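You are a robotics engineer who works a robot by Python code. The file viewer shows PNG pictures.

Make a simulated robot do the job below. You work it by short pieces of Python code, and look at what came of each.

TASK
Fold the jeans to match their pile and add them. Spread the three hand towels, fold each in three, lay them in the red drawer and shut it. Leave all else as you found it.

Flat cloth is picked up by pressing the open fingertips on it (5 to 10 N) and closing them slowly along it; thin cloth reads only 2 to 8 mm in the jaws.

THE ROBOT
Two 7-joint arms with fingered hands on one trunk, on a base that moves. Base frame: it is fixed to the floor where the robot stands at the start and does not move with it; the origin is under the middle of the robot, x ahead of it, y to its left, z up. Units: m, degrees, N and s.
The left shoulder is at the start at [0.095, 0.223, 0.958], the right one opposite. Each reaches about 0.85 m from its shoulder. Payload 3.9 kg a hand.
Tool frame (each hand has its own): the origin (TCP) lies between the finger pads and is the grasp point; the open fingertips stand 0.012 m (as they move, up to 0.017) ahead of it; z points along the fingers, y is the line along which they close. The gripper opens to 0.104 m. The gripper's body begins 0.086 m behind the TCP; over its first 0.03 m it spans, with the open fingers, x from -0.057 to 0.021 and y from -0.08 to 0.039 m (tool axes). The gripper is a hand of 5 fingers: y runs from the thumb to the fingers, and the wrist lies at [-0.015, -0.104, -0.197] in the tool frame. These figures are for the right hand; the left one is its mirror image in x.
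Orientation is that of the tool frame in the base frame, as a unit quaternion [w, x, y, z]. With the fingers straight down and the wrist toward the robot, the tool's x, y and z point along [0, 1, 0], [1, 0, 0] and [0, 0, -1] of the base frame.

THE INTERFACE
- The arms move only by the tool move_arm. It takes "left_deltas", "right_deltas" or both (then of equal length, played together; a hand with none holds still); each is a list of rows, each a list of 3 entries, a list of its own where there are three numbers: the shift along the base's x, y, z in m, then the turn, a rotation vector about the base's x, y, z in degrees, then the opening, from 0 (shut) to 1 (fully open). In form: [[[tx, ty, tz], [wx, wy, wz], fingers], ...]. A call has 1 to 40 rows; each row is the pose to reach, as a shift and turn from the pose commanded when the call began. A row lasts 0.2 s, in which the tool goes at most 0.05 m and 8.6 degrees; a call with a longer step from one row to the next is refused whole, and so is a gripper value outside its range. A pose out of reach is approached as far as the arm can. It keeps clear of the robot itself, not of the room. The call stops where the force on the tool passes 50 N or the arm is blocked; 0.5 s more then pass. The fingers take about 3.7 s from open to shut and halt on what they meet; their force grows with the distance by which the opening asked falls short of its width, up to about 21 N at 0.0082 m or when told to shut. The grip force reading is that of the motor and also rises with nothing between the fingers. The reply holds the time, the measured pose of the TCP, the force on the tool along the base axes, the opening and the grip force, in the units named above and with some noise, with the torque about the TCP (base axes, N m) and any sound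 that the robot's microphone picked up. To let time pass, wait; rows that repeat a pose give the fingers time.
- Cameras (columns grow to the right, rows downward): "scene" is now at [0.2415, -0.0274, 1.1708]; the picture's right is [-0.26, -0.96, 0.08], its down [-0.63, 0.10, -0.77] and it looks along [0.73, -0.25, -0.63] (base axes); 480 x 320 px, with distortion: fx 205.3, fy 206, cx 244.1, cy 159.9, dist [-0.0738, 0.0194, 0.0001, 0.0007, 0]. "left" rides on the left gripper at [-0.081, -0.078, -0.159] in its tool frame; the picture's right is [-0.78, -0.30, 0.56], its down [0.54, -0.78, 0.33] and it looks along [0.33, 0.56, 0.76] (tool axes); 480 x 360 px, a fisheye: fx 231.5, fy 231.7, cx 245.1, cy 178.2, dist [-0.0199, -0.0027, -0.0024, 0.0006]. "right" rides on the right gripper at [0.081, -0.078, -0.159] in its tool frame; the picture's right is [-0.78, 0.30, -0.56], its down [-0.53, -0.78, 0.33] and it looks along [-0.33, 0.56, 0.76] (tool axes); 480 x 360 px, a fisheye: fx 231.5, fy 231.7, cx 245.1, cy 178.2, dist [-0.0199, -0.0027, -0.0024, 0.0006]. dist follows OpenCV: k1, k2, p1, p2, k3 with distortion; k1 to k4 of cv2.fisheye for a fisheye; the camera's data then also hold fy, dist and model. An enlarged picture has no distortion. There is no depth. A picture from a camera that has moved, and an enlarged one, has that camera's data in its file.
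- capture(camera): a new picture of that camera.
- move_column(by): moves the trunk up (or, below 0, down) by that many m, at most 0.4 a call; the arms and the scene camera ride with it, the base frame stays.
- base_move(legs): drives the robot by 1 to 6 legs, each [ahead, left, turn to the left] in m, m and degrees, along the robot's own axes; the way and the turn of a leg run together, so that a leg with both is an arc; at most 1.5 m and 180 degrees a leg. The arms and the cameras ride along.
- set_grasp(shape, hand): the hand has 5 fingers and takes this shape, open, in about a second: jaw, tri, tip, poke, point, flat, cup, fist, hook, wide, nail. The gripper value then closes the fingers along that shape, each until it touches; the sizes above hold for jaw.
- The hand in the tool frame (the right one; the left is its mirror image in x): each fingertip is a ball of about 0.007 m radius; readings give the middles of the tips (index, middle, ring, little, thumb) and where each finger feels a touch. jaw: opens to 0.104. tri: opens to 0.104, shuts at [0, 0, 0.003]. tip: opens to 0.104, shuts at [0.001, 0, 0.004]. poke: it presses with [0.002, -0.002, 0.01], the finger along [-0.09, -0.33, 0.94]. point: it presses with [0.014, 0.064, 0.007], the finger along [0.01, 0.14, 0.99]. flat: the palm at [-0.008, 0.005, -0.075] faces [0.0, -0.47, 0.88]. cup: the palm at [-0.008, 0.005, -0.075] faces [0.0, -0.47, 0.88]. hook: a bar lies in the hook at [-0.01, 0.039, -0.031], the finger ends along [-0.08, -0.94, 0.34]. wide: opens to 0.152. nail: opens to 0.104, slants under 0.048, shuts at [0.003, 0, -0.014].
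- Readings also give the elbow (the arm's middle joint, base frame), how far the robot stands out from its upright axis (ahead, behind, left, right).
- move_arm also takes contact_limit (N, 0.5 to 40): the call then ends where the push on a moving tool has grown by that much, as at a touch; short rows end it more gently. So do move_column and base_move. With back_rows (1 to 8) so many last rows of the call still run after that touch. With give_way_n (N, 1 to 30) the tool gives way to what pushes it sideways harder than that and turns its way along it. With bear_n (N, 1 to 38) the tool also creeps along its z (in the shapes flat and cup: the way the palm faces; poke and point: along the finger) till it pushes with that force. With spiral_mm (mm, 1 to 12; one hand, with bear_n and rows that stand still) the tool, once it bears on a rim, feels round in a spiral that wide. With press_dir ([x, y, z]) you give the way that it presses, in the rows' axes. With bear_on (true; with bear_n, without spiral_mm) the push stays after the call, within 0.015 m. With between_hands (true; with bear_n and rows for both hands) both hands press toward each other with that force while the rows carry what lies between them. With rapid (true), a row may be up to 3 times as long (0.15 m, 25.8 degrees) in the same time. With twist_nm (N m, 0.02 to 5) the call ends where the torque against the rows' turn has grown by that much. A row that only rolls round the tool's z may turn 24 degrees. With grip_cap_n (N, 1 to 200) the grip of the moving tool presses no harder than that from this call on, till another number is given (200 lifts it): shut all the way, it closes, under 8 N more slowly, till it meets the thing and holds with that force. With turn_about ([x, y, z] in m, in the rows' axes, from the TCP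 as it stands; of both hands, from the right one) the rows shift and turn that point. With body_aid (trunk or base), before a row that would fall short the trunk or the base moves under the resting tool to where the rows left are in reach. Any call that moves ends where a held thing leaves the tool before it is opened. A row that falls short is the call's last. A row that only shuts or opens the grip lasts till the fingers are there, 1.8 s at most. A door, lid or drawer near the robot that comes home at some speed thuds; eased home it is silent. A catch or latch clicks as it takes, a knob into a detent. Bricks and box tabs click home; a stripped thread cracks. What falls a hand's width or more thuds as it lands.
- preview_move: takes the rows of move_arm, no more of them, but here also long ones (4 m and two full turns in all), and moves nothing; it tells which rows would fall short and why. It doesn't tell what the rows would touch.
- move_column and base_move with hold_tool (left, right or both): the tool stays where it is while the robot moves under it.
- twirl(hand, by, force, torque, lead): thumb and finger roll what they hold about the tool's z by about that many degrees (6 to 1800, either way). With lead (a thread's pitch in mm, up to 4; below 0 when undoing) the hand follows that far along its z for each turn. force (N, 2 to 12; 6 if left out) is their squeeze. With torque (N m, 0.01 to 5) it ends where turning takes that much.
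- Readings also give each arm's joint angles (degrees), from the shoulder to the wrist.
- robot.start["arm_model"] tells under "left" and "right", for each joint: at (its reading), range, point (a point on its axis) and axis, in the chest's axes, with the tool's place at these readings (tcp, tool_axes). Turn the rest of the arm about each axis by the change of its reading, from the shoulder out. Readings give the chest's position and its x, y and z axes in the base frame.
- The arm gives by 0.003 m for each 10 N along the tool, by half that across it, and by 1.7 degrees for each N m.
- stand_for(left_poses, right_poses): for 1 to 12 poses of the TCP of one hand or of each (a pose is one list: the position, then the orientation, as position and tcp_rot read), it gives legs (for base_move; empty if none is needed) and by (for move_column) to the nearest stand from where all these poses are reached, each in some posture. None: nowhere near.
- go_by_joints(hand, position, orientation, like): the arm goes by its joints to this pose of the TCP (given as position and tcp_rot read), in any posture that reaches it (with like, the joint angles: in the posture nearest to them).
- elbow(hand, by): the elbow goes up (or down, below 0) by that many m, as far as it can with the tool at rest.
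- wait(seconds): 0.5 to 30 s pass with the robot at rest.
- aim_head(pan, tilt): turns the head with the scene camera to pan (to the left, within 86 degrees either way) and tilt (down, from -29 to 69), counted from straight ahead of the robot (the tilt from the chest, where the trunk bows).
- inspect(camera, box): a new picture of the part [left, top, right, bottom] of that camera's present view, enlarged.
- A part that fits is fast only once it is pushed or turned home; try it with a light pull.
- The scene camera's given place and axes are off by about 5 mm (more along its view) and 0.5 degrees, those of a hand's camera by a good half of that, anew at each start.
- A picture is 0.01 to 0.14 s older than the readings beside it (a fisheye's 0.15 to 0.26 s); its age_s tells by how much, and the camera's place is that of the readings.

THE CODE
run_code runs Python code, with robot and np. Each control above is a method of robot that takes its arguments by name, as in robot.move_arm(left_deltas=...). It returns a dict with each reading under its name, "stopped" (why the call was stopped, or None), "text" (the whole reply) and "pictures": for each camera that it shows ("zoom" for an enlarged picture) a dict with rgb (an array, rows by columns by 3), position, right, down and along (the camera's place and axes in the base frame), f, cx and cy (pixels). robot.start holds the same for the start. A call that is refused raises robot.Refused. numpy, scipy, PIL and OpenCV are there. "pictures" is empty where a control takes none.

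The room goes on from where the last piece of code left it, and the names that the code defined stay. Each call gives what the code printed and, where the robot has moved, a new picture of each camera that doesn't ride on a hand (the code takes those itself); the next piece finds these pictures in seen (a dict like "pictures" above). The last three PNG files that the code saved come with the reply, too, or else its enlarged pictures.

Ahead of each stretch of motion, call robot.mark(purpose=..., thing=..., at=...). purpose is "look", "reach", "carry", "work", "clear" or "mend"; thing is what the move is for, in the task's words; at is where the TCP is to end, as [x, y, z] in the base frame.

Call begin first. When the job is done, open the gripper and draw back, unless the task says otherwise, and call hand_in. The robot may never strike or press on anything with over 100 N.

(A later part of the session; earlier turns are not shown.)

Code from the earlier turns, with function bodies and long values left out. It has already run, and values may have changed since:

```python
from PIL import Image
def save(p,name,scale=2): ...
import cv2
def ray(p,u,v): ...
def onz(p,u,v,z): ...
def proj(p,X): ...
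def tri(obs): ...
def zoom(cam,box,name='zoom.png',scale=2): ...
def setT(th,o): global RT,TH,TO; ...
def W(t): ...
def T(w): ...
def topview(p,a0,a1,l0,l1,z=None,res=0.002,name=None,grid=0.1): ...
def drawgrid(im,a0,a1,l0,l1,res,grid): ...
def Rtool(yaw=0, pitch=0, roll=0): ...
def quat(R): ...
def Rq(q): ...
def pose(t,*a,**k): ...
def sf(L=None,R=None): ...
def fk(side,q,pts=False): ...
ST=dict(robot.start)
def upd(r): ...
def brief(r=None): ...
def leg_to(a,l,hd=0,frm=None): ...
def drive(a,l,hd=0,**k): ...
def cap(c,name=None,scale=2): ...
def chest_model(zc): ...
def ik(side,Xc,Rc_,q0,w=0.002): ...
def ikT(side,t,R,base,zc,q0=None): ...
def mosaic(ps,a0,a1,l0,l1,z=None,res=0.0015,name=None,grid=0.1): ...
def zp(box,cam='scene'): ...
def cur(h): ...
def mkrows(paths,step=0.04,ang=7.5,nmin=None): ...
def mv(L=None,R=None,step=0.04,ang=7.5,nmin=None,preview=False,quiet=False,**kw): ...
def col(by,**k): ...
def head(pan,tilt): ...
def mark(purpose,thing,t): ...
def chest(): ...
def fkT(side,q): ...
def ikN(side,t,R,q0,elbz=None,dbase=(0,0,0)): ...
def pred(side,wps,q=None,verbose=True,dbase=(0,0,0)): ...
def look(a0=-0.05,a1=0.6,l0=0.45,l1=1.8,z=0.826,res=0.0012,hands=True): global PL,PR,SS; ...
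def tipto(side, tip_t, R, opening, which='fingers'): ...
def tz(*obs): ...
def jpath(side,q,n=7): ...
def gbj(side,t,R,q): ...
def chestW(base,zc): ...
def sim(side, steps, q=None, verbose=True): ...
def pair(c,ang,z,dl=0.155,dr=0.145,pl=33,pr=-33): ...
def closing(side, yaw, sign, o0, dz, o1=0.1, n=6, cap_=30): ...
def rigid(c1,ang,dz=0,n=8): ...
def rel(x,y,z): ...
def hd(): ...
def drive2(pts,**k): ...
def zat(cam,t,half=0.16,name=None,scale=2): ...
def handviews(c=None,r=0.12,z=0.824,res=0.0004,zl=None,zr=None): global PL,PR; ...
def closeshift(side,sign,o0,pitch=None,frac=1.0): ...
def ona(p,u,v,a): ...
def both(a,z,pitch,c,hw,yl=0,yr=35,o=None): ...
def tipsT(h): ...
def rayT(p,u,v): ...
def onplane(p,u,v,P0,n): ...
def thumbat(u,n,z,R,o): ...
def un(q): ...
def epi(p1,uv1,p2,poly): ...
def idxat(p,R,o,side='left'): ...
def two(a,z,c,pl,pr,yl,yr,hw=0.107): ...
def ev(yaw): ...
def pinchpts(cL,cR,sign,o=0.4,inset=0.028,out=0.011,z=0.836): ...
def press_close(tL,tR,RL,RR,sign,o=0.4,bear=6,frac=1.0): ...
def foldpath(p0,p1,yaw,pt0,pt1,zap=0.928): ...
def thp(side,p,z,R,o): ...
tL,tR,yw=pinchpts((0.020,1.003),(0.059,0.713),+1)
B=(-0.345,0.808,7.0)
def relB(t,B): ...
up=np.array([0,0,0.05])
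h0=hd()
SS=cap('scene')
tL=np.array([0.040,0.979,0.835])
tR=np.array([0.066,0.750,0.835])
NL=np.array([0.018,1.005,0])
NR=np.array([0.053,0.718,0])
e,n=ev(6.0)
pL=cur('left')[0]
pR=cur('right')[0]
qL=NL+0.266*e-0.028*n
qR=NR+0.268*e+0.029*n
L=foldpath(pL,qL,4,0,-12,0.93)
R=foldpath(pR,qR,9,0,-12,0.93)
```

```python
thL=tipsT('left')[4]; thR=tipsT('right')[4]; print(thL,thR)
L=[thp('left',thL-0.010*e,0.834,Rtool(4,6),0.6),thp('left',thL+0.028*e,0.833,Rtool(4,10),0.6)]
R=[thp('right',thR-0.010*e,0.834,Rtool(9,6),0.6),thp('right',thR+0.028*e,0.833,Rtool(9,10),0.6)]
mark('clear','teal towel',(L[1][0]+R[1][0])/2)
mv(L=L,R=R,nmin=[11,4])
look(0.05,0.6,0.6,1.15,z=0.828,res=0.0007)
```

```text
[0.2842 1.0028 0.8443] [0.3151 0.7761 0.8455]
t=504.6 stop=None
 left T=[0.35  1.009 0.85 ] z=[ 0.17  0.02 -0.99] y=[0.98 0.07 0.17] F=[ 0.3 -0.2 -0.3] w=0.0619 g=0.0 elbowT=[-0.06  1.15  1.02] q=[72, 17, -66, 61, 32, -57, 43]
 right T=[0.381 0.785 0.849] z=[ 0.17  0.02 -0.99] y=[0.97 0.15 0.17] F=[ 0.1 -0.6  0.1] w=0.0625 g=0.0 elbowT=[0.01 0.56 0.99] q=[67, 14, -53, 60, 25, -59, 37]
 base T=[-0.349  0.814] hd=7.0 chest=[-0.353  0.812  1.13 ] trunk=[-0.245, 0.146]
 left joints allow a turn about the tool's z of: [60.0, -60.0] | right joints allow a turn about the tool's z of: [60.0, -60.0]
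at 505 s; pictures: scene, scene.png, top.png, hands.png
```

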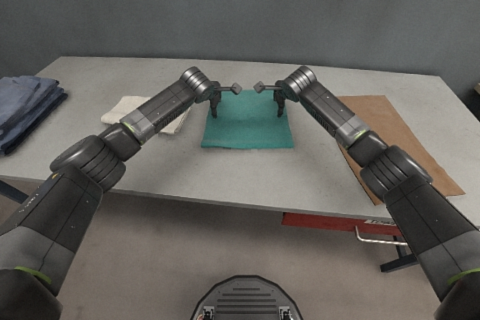

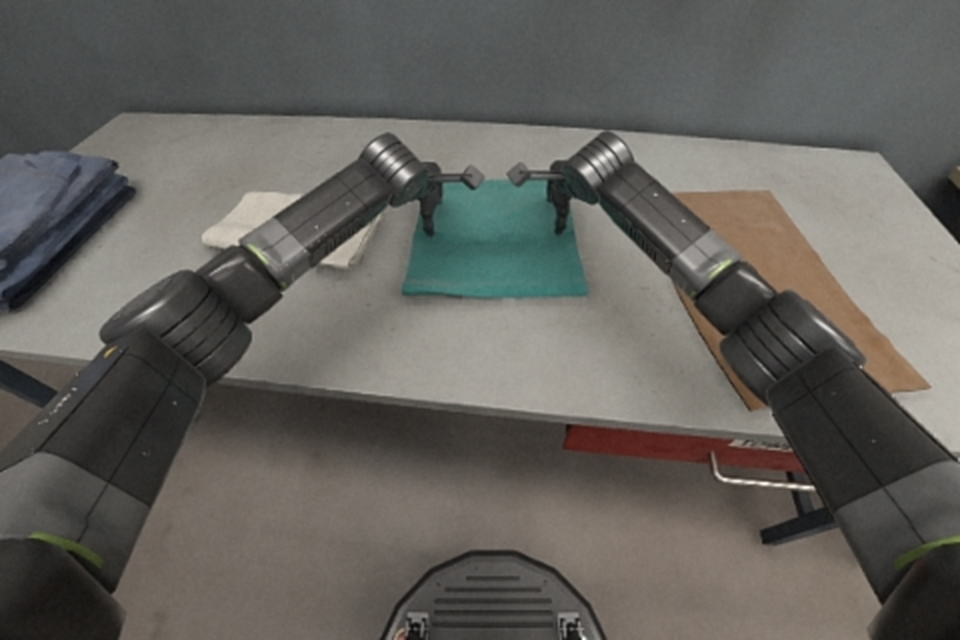

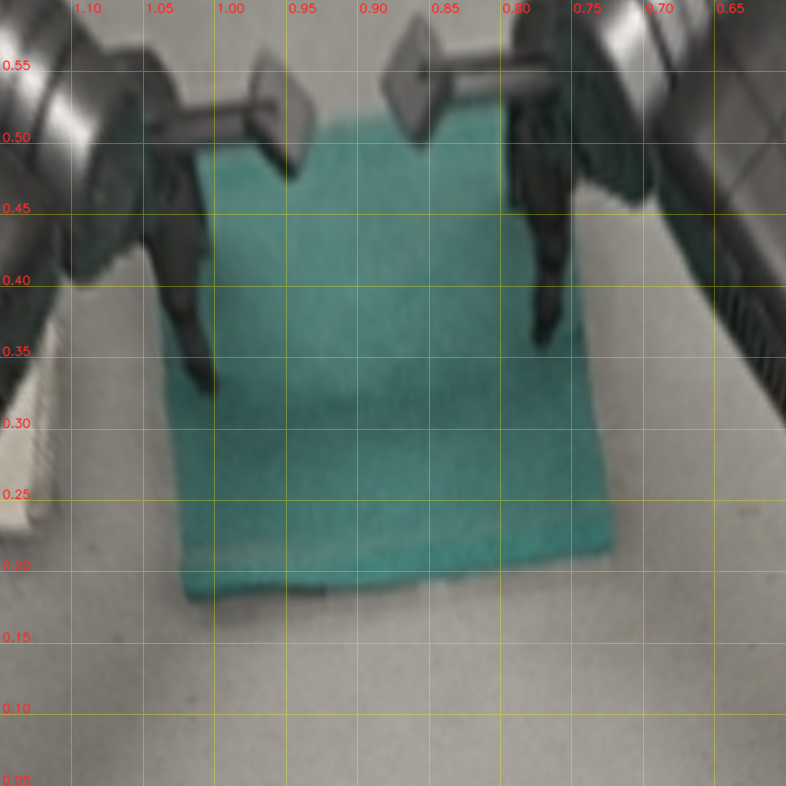

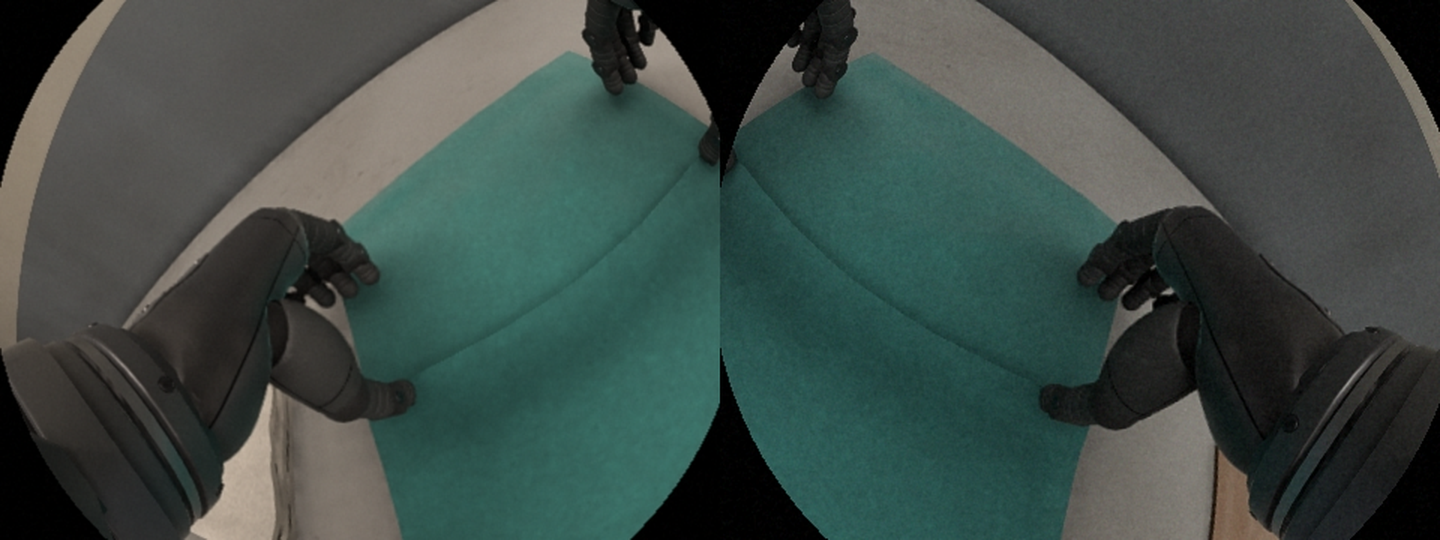

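```python
tL,tR,yw=pinchpts((0.496,1.055),(0.534,0.762),-1); print(tL,tR,yw)
db=0.125*ev(7)[0]; up=np.array([0,0,0.045])
L=[(tL-db+up,Rtool(yw-3,0),0.4)]; R=[(tR-db+up,Rtool(yw+3,0),0.4)]
pred('left',L);pred('right',R)
mark('reach','teal towel far corners',(tL+tR)/2)
mv(L=L,R=R,nmin=[4],quiet=True)
b=T([*ST['robot x, y, heading'][:2],0]); drive(b[0]+db[0],b[1]+db[1],7)
handviews(zl=0.823,zr=0.823)
SS=cap('scene'); mosaic([SS],0.05,0.6,0.6,1.15,z=0.828,res=0.0007,grid=0.05,name='top.png');
```

```text
[0.4824 1.025  0.836 ] [0.5132 0.7875 0.836 ] 7.389604549790357
left [0.358 1.01  0.881] q [ 80  10 -62  44  44 -64  30] err 0.0 0.0 elbow [-0.032  1.116  1.053]
right [0.389 0.772 0.881] q [ 76  10 -50  45  37 -66  23] err 0.0 0.0 elbow [0.027 0.593 1.036]
t=508.9 stop=None
 left T=[0.481 1.024 0.882] z=[ 0. -0. -1.] y=[1.   0.08 0.  ] F=[ 0.3 -0.2 -0.3] w=0.0416 g=0.2 elbowT=[0.09 1.13 1.06] q=[80, 10, -63, 46, 44, -63, 30]
 right T=[0.512 0.788 0.882] z=[-0.  0. -1.] y=[ 0.98  0.18 -0.  ] F=[-0.3 -0.3  0.1] w=0.0414 g=0.1 elbowT=[0.15 0.6  1.04] q=[76, 11, -52, 46, 38, -66, 25]
 base T=[-0.225  0.827] hd=7.1 chest=[-0.23   0.827  1.13 ] trunk=[-0.245, 0.146]
at 509 s; pictures: scene, hands.png, t1.png, top.png
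```

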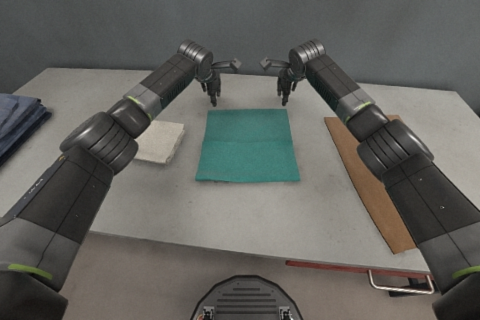

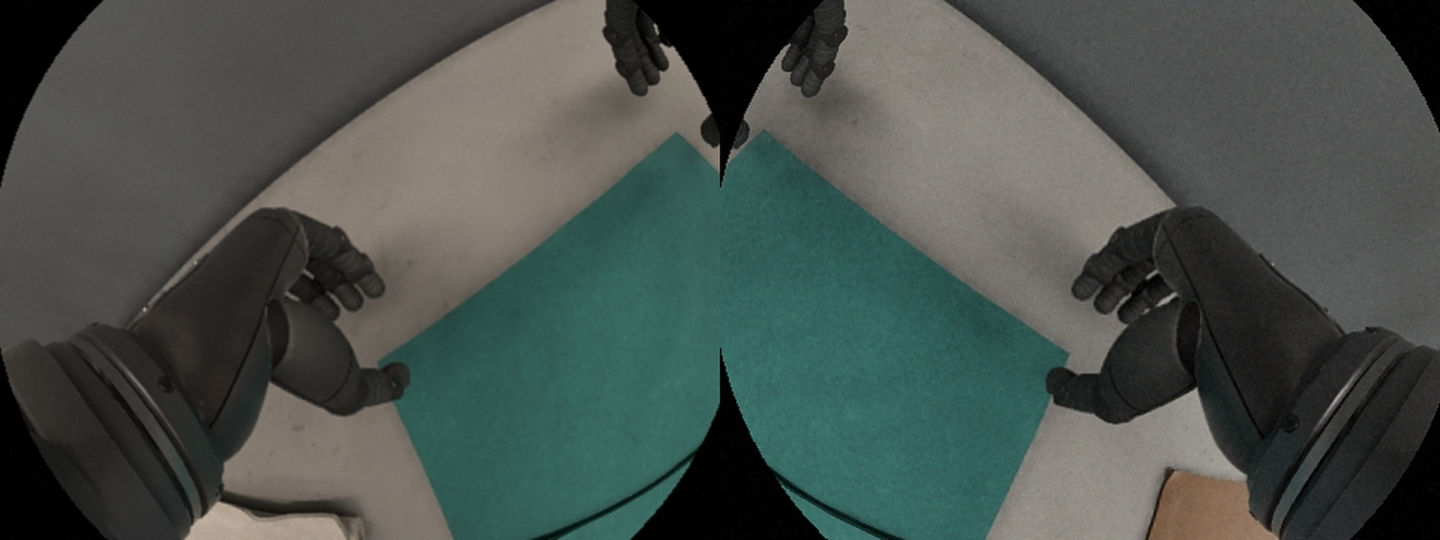

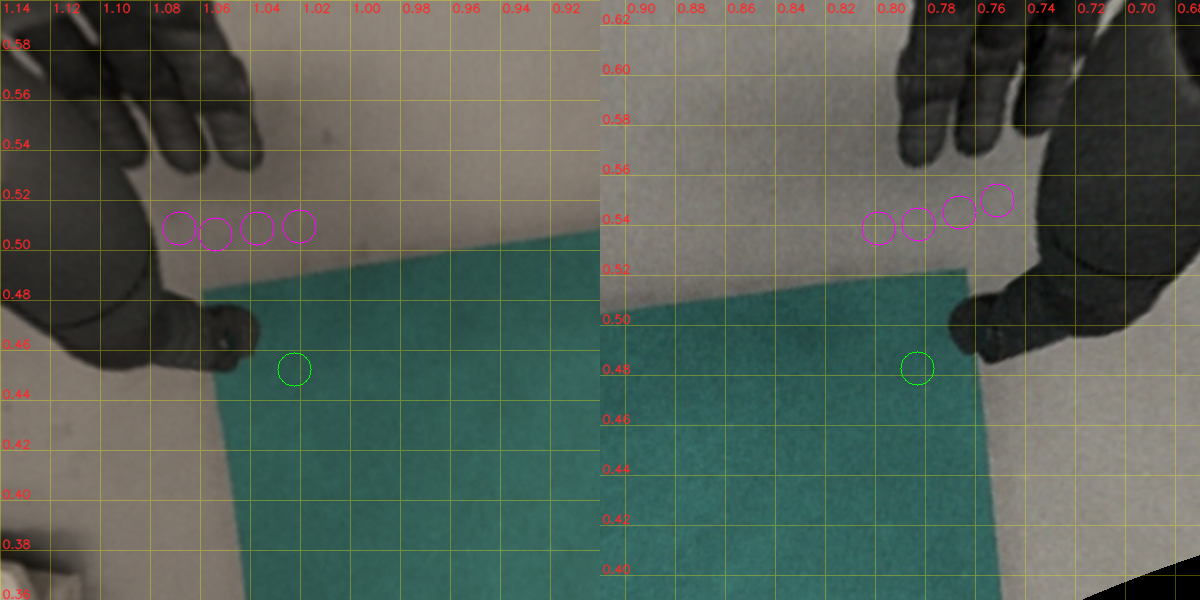

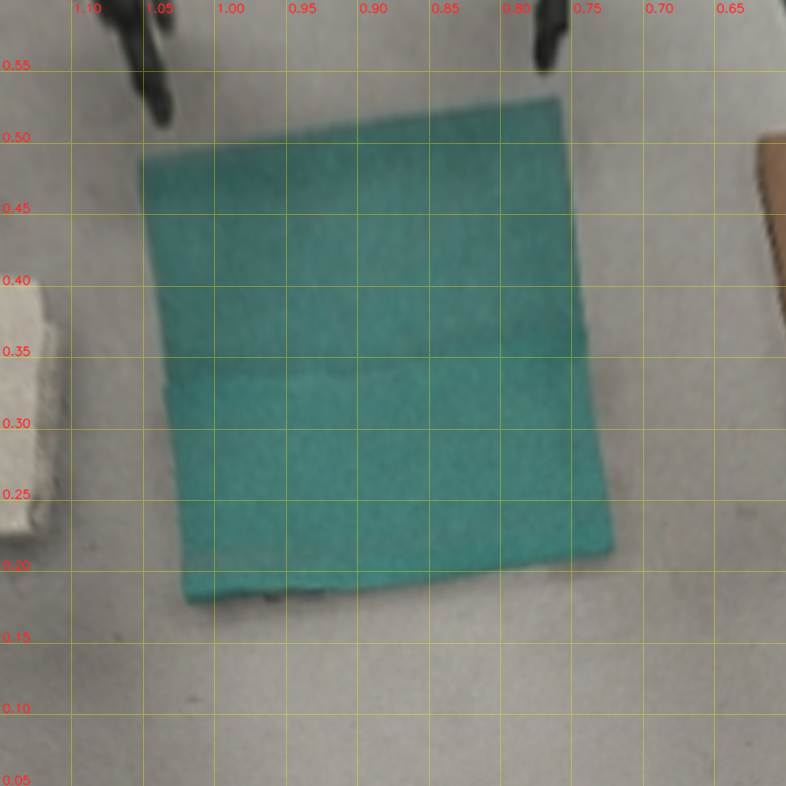

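```python
tL,tR,yw=pinchpts((0.484,1.059),(0.523,0.763),-1,z=0.835); print(tL,tR,yw)
press_close(tL,tR,Rtool(yw-3,0),Rtool(yw+3,0),-1)
ZL=zat('left',cur('left')[0],0.06,'z2.png'); ZR=zat('right',cur('right')[0],0.06,'z3.png')
```

```text
[0.4705 1.029  0.835 ] [0.5022 0.7885 0.835 ] 7.505871758217967
contact [0.4698 1.0282 0.8333] [0.5018 0.7885 0.833 ] [0.4 0.1 5.6] [-0.8  0.   6. ]
t=513.9 stop=None
 left T=[0.453 1.027 0.832] z=[ 0.01 -0.01 -1.  ] y=[1.   0.08 0.01] F=[2.6 0.2 8.2] w=0.0099 g=21.1 elbowT=[0.07 1.16 1.02] q=[72, 15, -63, 56, 40, -62, 36]
 right T=[0.486 0.786 0.832] z=[ 0.01  0.01 -1.  ] y=[0.98 0.19 0.01] F=[2.3 1.1 8.1] w=0.0089 g=20.5 elbowT=[0.13 0.58 1.  ] q=[68, 14, -53, 56, 35, -64, 29]
 base T=[-0.225  0.827] hd=7.1 chest=[-0.232  0.827  1.13 ] trunk=[-0.245, 0.146]
 left_touch: [[-0.0097, 0.0145, 0.0129], -, -, -, -] | right_touch: [[0.0089, 0.0146, 0.0126], -, -, -, -] | left joints allow a turn about the tool's z of: [50.0, -50.0] | right joints allow a turn about the tool's z of: [60.0, -50.0]
at 514 s; pictures: scene, z2.png, z3.png
```

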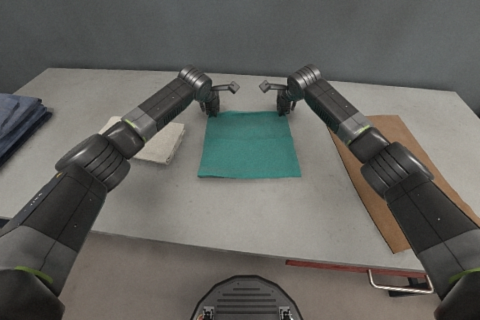

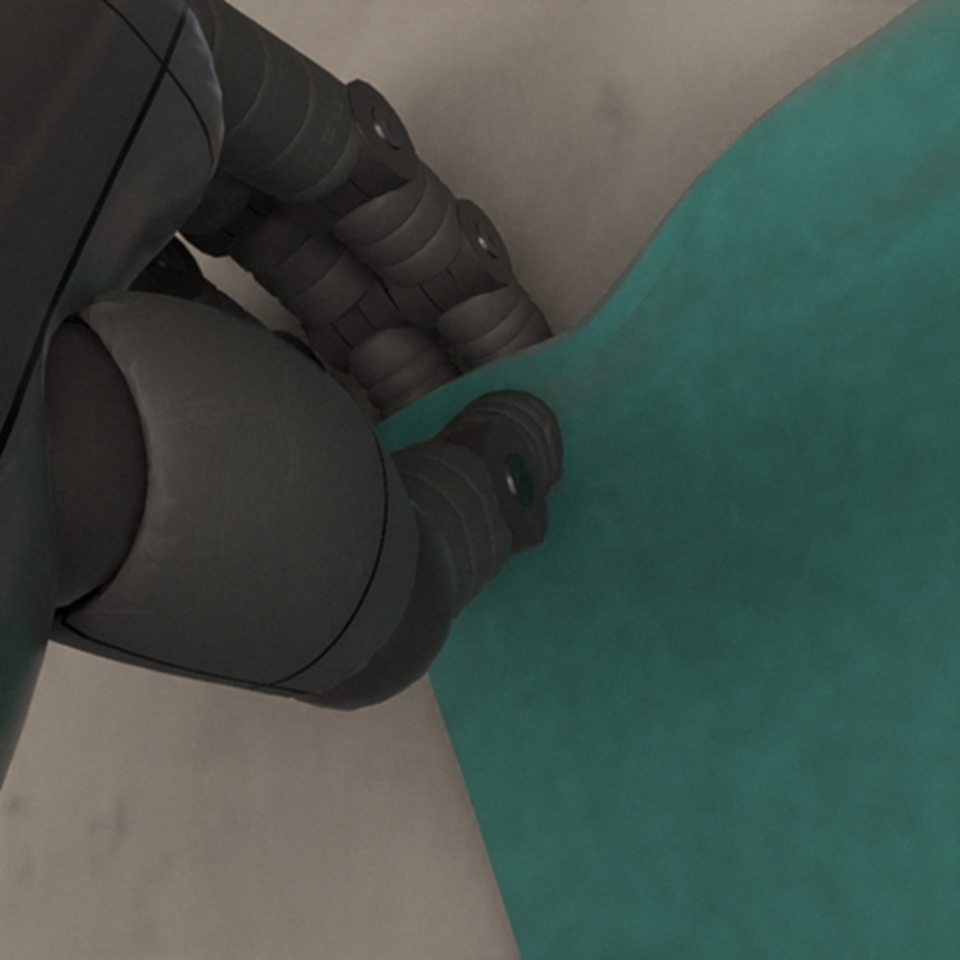

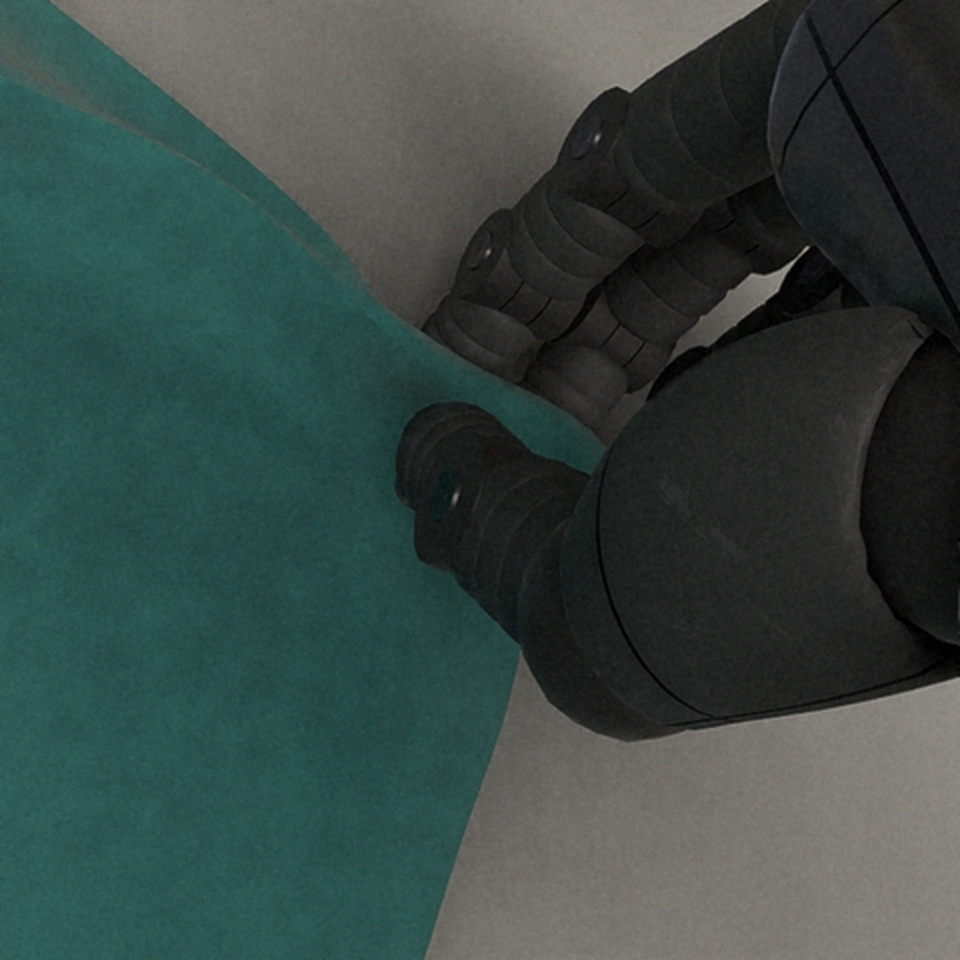

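```python
def segcorners(p,a0,a1,l0,l1,z,test,res=0.001):
    im=mosaic([p],a0,a1,l0,l1,z=z,res=res,grid=0).astype(float); m=test(im)
    m=cv2.morphologyEx(m.astype(np.uint8),cv2.MORPH_OPEN,np.ones((5,5),np.uint8))
    nlab,lab,stt,_=cv2.connectedComponentsWithStats(m); k=1+np.argmax(stt[1:,4]); ii,jj=np.nonzero(lab==k)
    return np.c_[a1-ii*res,l1-jj*res]
isteal=lambda im:(im[...,1]>im[...,0]*1.25)&(im[...,1]>45)
SS=cap('scene'); Pp=segcorners(SS,0.1,0.4,0.65,1.1,0.826,isteal); e,n=ev(6.5)
s=Pp@e[:2]; t=Pp@n[:2]
tl,tr=np.percentile(t[s<s.min()+0.06],[99.7,0.3]); sl=s[(t>tl-0.05)].min(); sr=s[(t<tr+0.05)].min()
KL=sl*e+tl*n; KR=sr*e+tr*n; print(KL,KR)
off=np.array([-0.005,0.004,0])
pL=cur('left')[0]; pR=cur('right')[0]
qL=KL+off+0.050*e-0.029*n; qR=KR+off+0.050*e+0.029*n; qL[2]=qR[2]=0.853
print(qL,qR,np.linalg.norm(qL-qR),np.linalg.norm(pL-pR))
L=foldpath(pL,qL,4,0,20,0.935); R=foldpath(pR,qR,9,0,20,0.935)
pred('left',L[1::2]);pred('right',R[1::2])
```

```text
[0.1906 1.0164 0.    ] [0.2264 0.7164 0.    ]
[0.2385 0.9972 0.853 ] [0.2678 0.7548 0.853 ] 0.24415811118225775 0.24300045267447543
left [0.384 1.018 0.919] q [ 73  27 -62  88  37 -77  49] err 0.0 0.0 elbow [0.042 1.221 1.025]
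left [0.307 1.007 0.922] q [ 66  35 -62 112  27 -84  61] err 0.0 0.0 elbow [0.004 1.258 1.004]
left [0.239 0.997 0.853] q [ 53  40 -69 126   5 -82  72] err 0.0 0.0 elbow [-0.048  1.275  0.958]
right [0.416 0.776 0.919] q [ 66  25 -51  88  31 -81  43] err 0.0 0.0 elbow [0.119 0.519 0.995]
right [0.337 0.765 0.922] q [ 57  34 -51 113  24 -86  53] err 0.0 0.0 elbow [0.084 0.471 0.969]
right [0.268 0.755 0.853] q [ 42  40 -57 127   4 -81  64] err 0.0 0.0 elbow [0.022 0.433 0.927]
at 514 s; pictures: none, as the robot has not moved
```

```python
L=foldpath(pL,qL,4,0,14,0.935); R=foldpath(pR,qR,9,0,14,0.935)
mark('work','teal towel: fold the far third',(qL+qR)/2)
mv(L=L,R=R,step=0.02,quiet=True)
SS=cap('scene'); mosaic([SS],0.1,0.45,0.65,1.1,z=0.834,res=0.0007,grid=0.05,name='top.png');
RL=Rtool(4,-4); RR=Rtool(9,-4)
pL=cur('left')[0]; pR=cur('right')[0]
def fp(side,p,z,R,o): return (tipto(side,[p[0],p[1],z],R,o),R,o)
L=[fp('left',pL+0.022*e,0.839,RL,0.6)]; R=[fp('right',pR+0.022*e,0.839,RR,0.6)]
pred('left',L);pred('right',R)
mark('clear','teal towel',(L[0][0]+R[0][0])/2)
mv(L=L,R=R,nmin=[11])
handviews(zl=0.834,zr=0.834)
```

```text
left [0.223 0.994 0.853] q [ 61  36 -64 117  37 -92  64] err 0.0 0.0 elbow [-0.011  1.259  0.982]
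right [0.251 0.753 0.853] q [ 52  36 -52 118  34 -96  56] err 0.0 0.0 elbow [0.063 0.459 0.95 ]
t=521.8 stop=None
 left T=[0.222 0.994 0.853] z=[-0.07 -0.01 -1.  ] y=[ 1.    0.07 -0.07] F=[ 0.  -0.2 -0.2] w=0.0621 g=0.1 elbowT=[-0.01  1.26  0.98] q=[61, 36, -64, 117, 37, -91, 64]
 right T=[0.25  0.753 0.853] z=[-0.07 -0.01 -1.  ] y=[ 0.99  0.15 -0.07] F=[-0.3  0.4  0.2] w=0.0617 g=0.0 elbowT=[0.06 0.46 0.95] q=[51, 35, -52, 119, 33, -96, 56]
 base T=[-0.225  0.827] hd=7.1 chest=[-0.232  0.827  1.13 ] trunk=[-0.245, 0.146]
 left joints allow a turn about the tool's z of: [220.0, -110.0] | right joints allow a turn about the tool's z of: [110.0, -220.0]
at 522 s; pictures: scene, top.png, hands.png, t1.png
```

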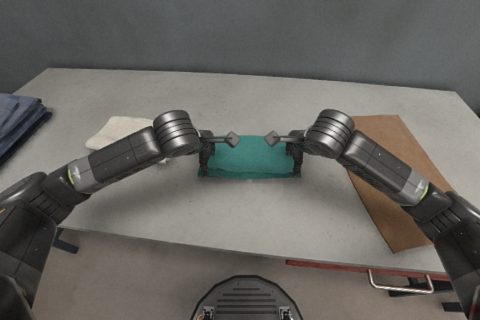

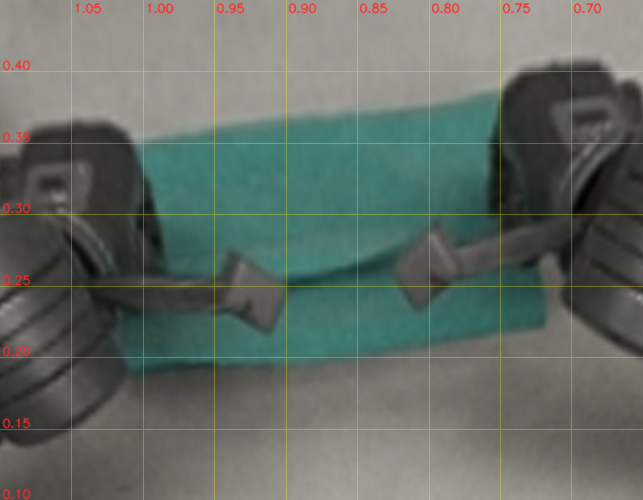

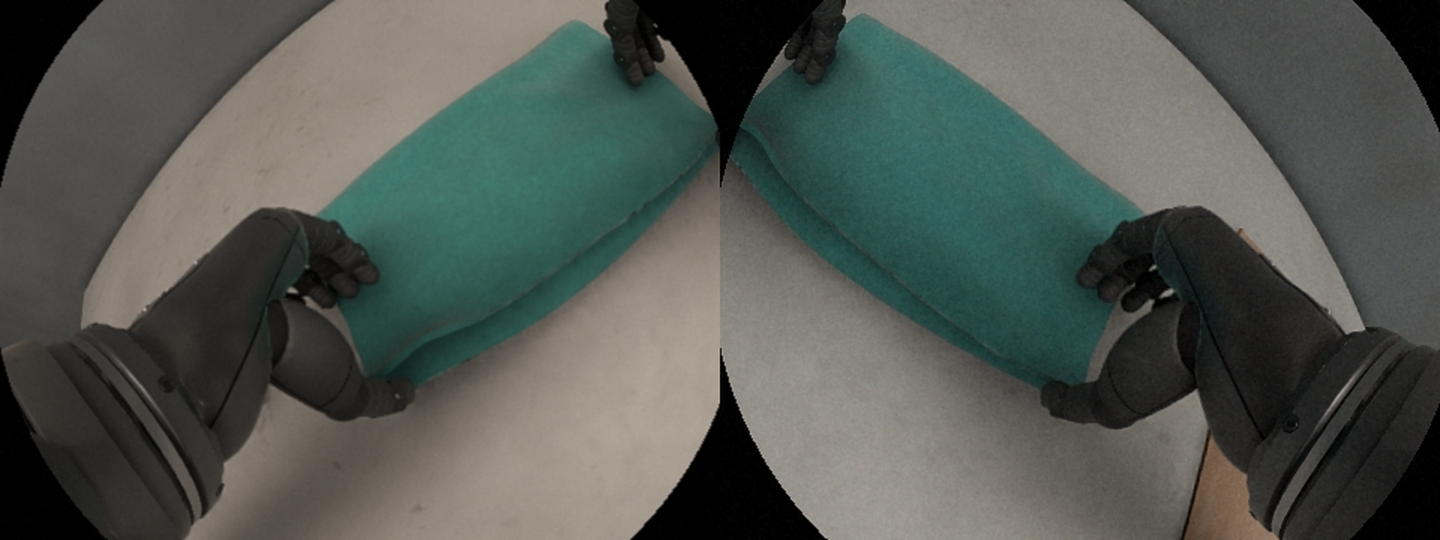

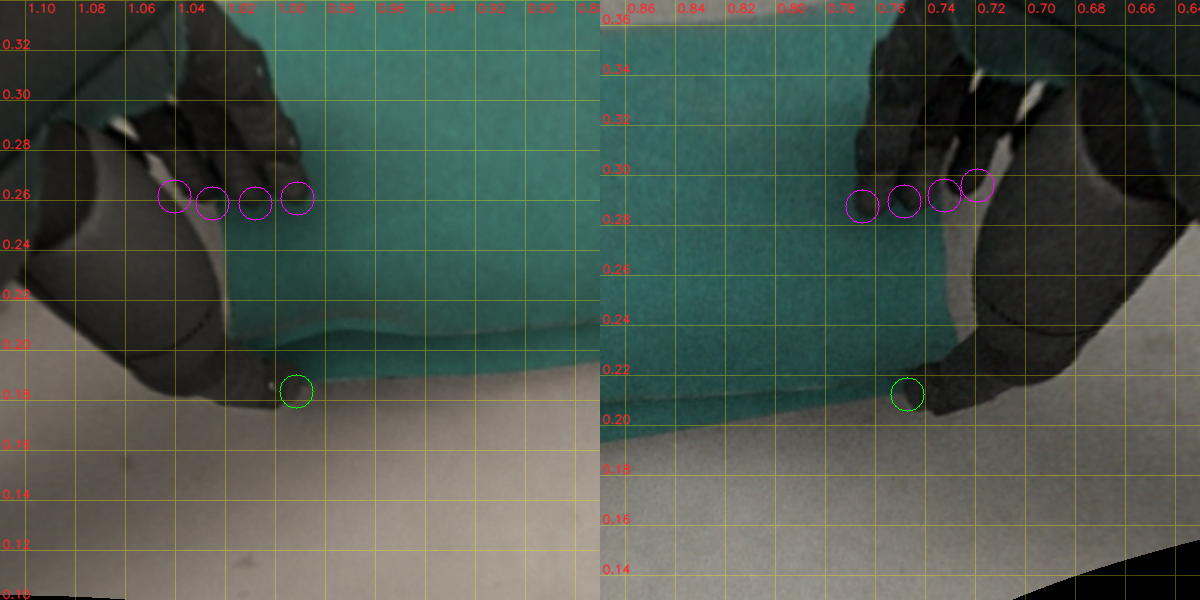

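```python
tL,tR,yw=pinchpts((0.497,0.626),(0.549,0.333),-1); print(tL,tR,yw)
B=(-0.21,0.36,9.5)
up=np.array([0,0,0.06]); pL=cur('left')[0]; pR=cur('right')[0]; h0=hd()
L=[(pL+[-0.004,0,0.045],None,None),(rel(*relB(tL+up,B)),Rtool(yw-B[2]+h0-3,0),0.4)]
R=[(pR+[-0.004,0,0.045],None,None),(rel(*relB(tR+up,B)),Rtool(yw-B[2]+h0+3,0),0.4)]
pred('left',L);pred('right',R)
mark('reach','brown towel far corners',(tL+tR)/2)
mv(L=L,R=R,step=0.035,quiet=True)
SS=cap('scene'); mosaic([SS],0.1,0.45,0.65,1.1,z=0.834,res=0.0007,grid=0.05,name='z1.png')
drive(*B)
handviews(zl=0.823,zr=0.823)
SS=cap('scene'); mosaic([SS],-0.05,0.62,0.15,0.7,z=0.824,res=0.0008,grid=0.05,name='top.png');
Image.open('z1.png').save('z1.png')
```

```text
[0.4849 0.5954 0.836 ] [0.5271 0.3575 0.836 ] 10.06374752717583
left [0.218 0.994 0.898] q [ 66  36 -61 120  43 -97  64] err 0.0 0.0 elbow [0.001 1.261 1.003]
left [0.479 1.033 0.896] q [ 81  11 -61  45  44 -65  29] err 0.0 0.0 elbow [0.089 1.136 1.059]
right [0.246 0.753 0.898] q [  56   35  -49  121   38 -102   57] err 0.0 0.0 elbow [0.079 0.466 0.966]
right [0.511 0.793 0.896] q [ 78   9 -51  45  38 -67  23] err 0.0 0.0 elbow [0.151 0.612 1.046]
t=527.9 stop=None
 left T=[0.485 0.588 0.895] z=[-0.01  0.   -1.  ] y=[ 0.99  0.12 -0.01] F=[ 0.2 -0.3 -0.1] w=0.0420 g=0.1 elbowT=[0.09 0.68 1.06] q=[80, 11, -59, 46, 43, -66, 29]
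 right T=[0.528 0.35  0.895] z=[ 0.  0. -1.] y=[0.97 0.23 0.  ] F=[-0.2 -0.3  0.2] w=0.0431 g=0.1 elbowT=[0.17 0.15 1.04] q=[77, 9, -50, 46, 37, -67, 23]
 base T=[-0.21   0.353] hd=9.1 chest=[-0.214  0.353  1.13 ] trunk=[-0.246, 0.146]
at 528 s; pictures: scene, t1.png, top.png, z1.png
```

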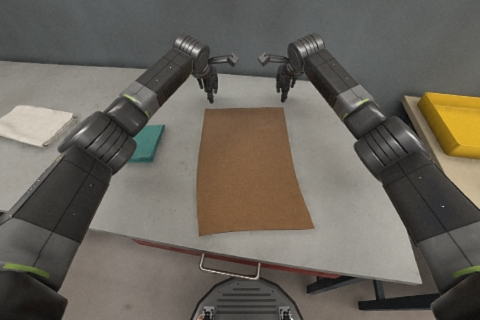

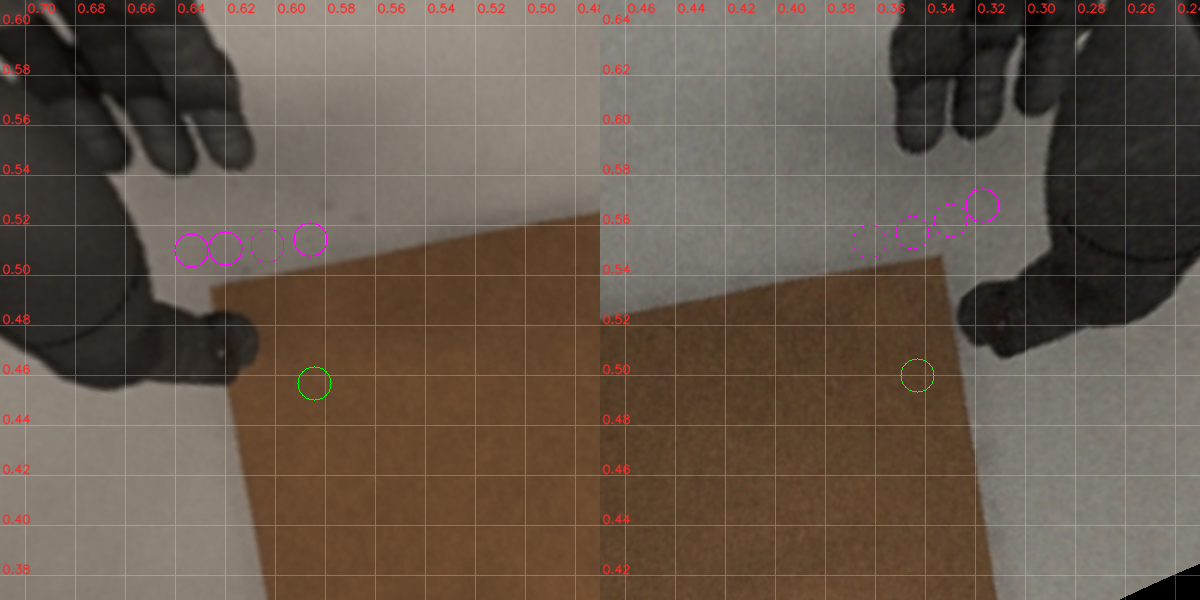

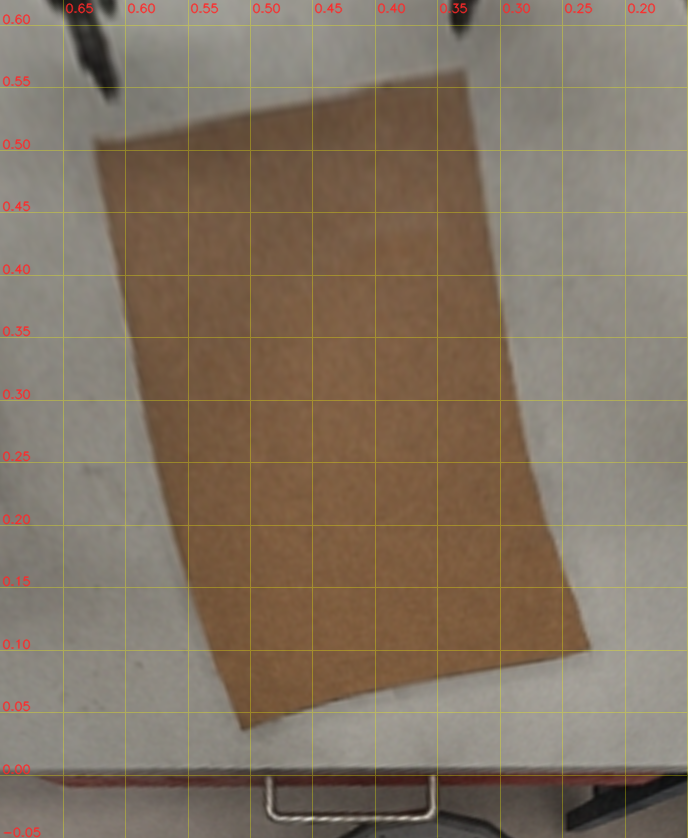

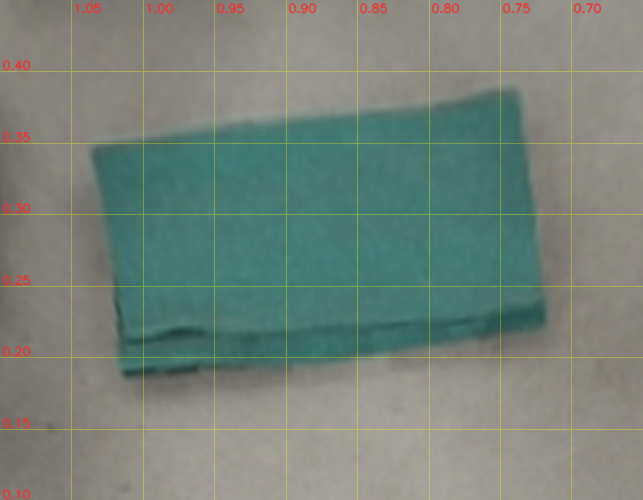

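```python
tL,tR,yw=pinchpts((0.495,0.627),(0.548,0.333),-1,z=0.835); print(tL,tR,yw)
press_close(tL,tR,Rtool(yw-3,0),Rtool(yw+3,0),-1)
ZL=zat('left',cur('left')[0],0.06,'z2.png'); ZR=zat('right',cur('right')[0],0.06,'z3.png')
SS=cap('scene'); mosaic([SS],-0.05,0.62,0.15,0.7,z=0.824,res=0.0008,grid=0.05,name='top.png');
```

```text
[0.4829 0.5964 0.835 ] [0.526  0.3575 0.835 ] 10.219074407818919
contact [0.4821 0.5967 0.8339] [0.5255 0.3584 0.833 ] [ 0.2 -0.4  6.8] [-0.4  0.   7.4]
t=533.0 stop=None
 left T=[0.466 0.594 0.831] z=[ 0.01  0.   -1.  ] y=[0.99 0.12 0.01] F=[2.3 0.5 8. ] w=0.0120 g=21.5 elbowT=[0.07 0.69 1.01] q=[71, 14, -60, 53, 38, -62, 33]
 right T=[0.509 0.355 0.831] z=[ 0.01  0.01 -1.  ] y=[0.97 0.23 0.01] F=[2.5 0.1 8.1] w=0.0104 g=21.8 elbowT=[0.16 0.14 1.  ] q=[69, 11, -50, 51, 32, -63, 27]
 base T=[-0.211  0.353] hd=9.1 chest=[-0.216  0.353  1.13 ] trunk=[-0.246, 0.146]
 left_touch: [[-0.0103, 0.0151, 0.0122], -, -, -, -] | right_touch: [[0.0102, 0.0151, 0.0119], -, -, -, -] | left joints allow a turn about the tool's z of: [50.0, -50.0] | right joints allow a turn about the tool's z of: [50.0, -40.0]
at 533 s; pictures: scene, z2.png, z3.png, top.png
```

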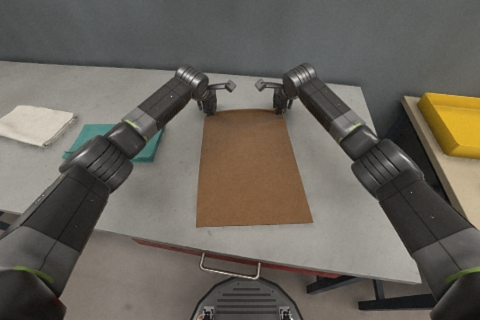

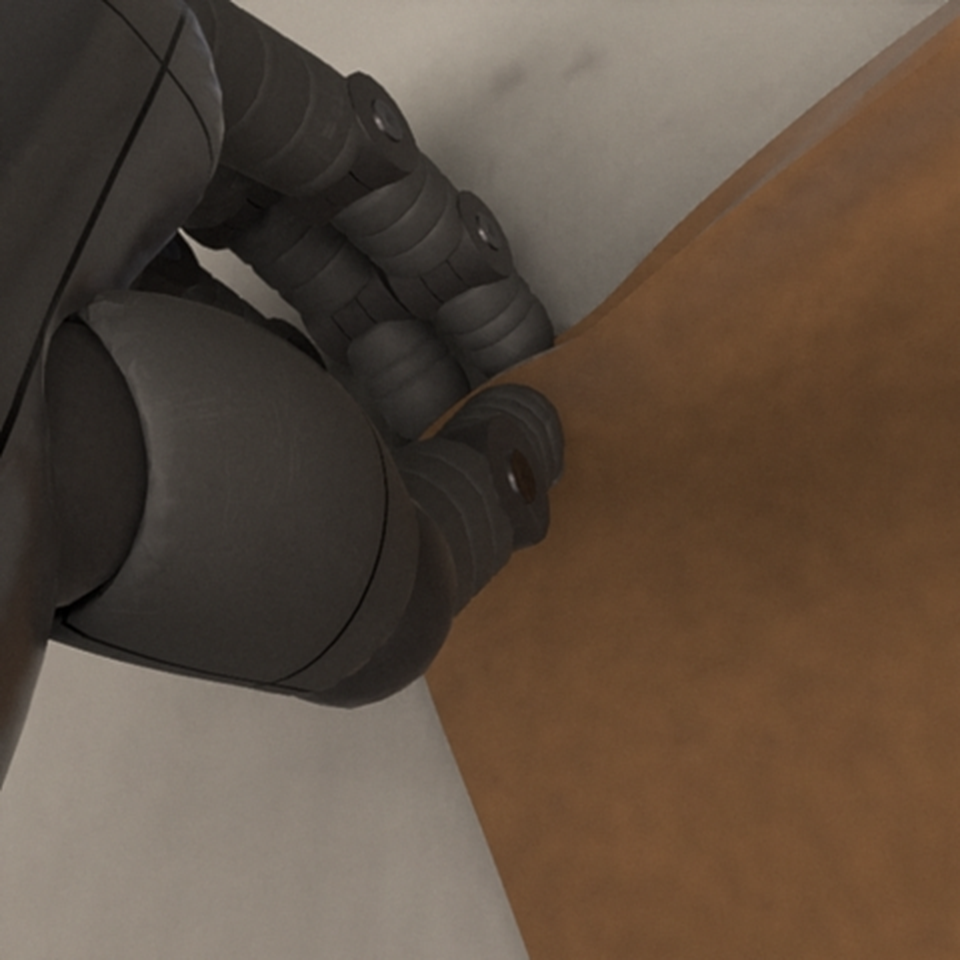

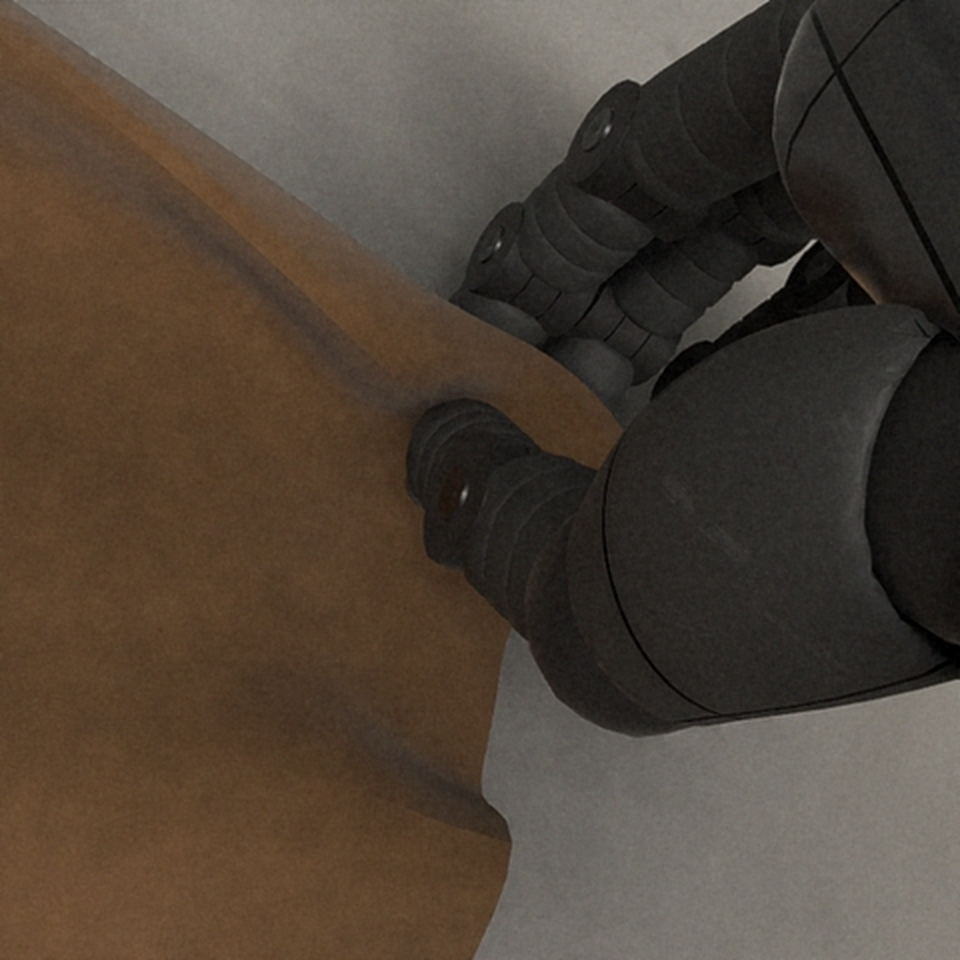

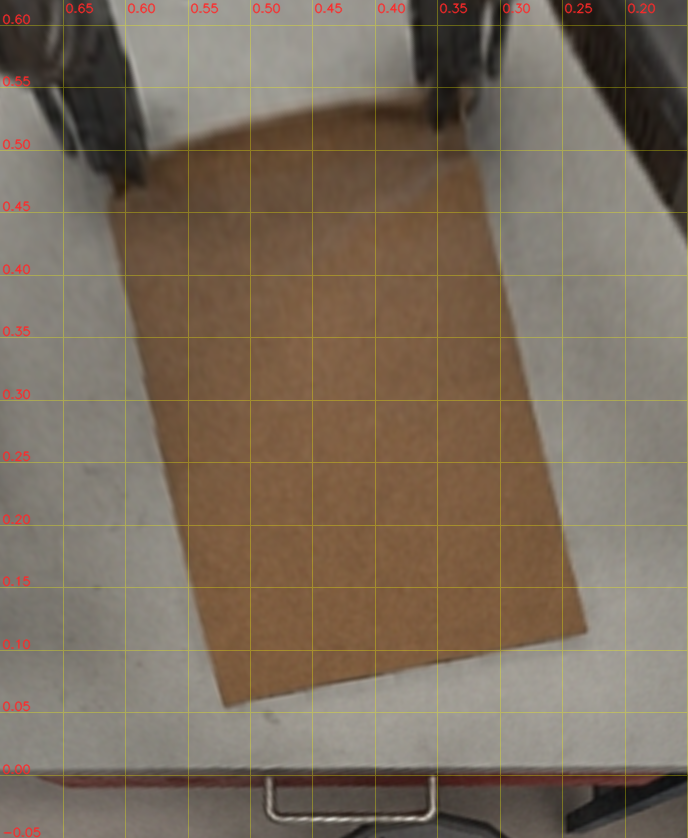

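```python
NL=np.array([0.051,0.525,0]); NR=np.array([0.108,0.237,0]); e,n=ev(12)
pL=cur('left')[0]; pR=cur('right')[0]
print((pL-NL)@e,(pR-NR)@e,(pL-NL)@n,(pR-NR)@n)
qL=NL+0.230*e-0.023*n; qR=NR+0.230*e+0.029*n; qL[2]=qR[2]=0.847
print(np.linalg.norm(qL-qR),np.linalg.norm(pL-pR))
L=foldpath(pL,qL,9,0,14,0.92); R=foldpath(pR,qR,14,0,14,0.92)
pred('left',L[1::2]);pred('right',R[1::2])
mark('work','brown towel: fold the far third',(qL+qR)/2)
mv(L=L,R=R,step=0.02)
look(0.0,0.55,0.15,0.7,z=0.828,res=0.0007)
```

```text
0.4200212009452592 0.4166915936839512 -0.018633645060655128 0.0317324418133747
0.24159267902743536 0.24330577469513548
left [0.407 0.58  0.906] q [ 71  24 -59  82  35 -78  46] err 0.0 0.0 elbow [0.046 0.744 1.016]
left [0.34  0.564 0.908] q [ 65  31 -59 103  28 -84  57] err 0.0 0.0 elbow [0.013 0.775 0.995]
left [0.281 0.55  0.847] q [ 54  36 -64 116  14 -83  67] err 0.0 0.0 elbow [-0.032  0.79   0.955]
right [0.451 0.341 0.906] q [ 66  21 -49  80  32 -78  36] err 0.0 0.0 elbow [0.151 0.083 0.993]
right [0.385 0.326 0.908] q [ 58  29 -48 103  27 -83  45] err 0.0 0.0 elbow [0.122 0.036 0.966]
right [0.327 0.313 0.847] q [ 45  35 -51 116  15 -78  53] err 0.0 0.0 elbow [ 0.072 -0.004  0.926]
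t=536.6 stop=None
 left T=[0.279 0.55  0.841] z=[ 0.23  0.03 -0.97] y=[0.96 0.16 0.23] F=[-0.   0.2  0.8] w=0.0082 g=21.2 elbowT=[-0.03  0.79  0.96] q=[53, 36, -64, 116, 13, -82, 67]
 right T=[0.325 0.312 0.842] z=[ 0.22  0.05 -0.97] y=[0.95 0.24 0.22] F=[ 0.5 -0.7 -0.1] w=0.0076 g=20.7 elbowT=[ 0.07 -0.01  0.93] q=[44, 35, -51, 115, 14, -78, 53]
 base T=[-0.211  0.353] hd=9.1 chest=[-0.217  0.353  1.131] trunk=[-0.246, 0.146]
 left joints allow a turn about the tool's z of: [230.0, -50.0] | right joints allow a turn about the tool's z of: [80.0, -230.0]
at 537 s; pictures: scene, scene.png, top.png, hands.png
```

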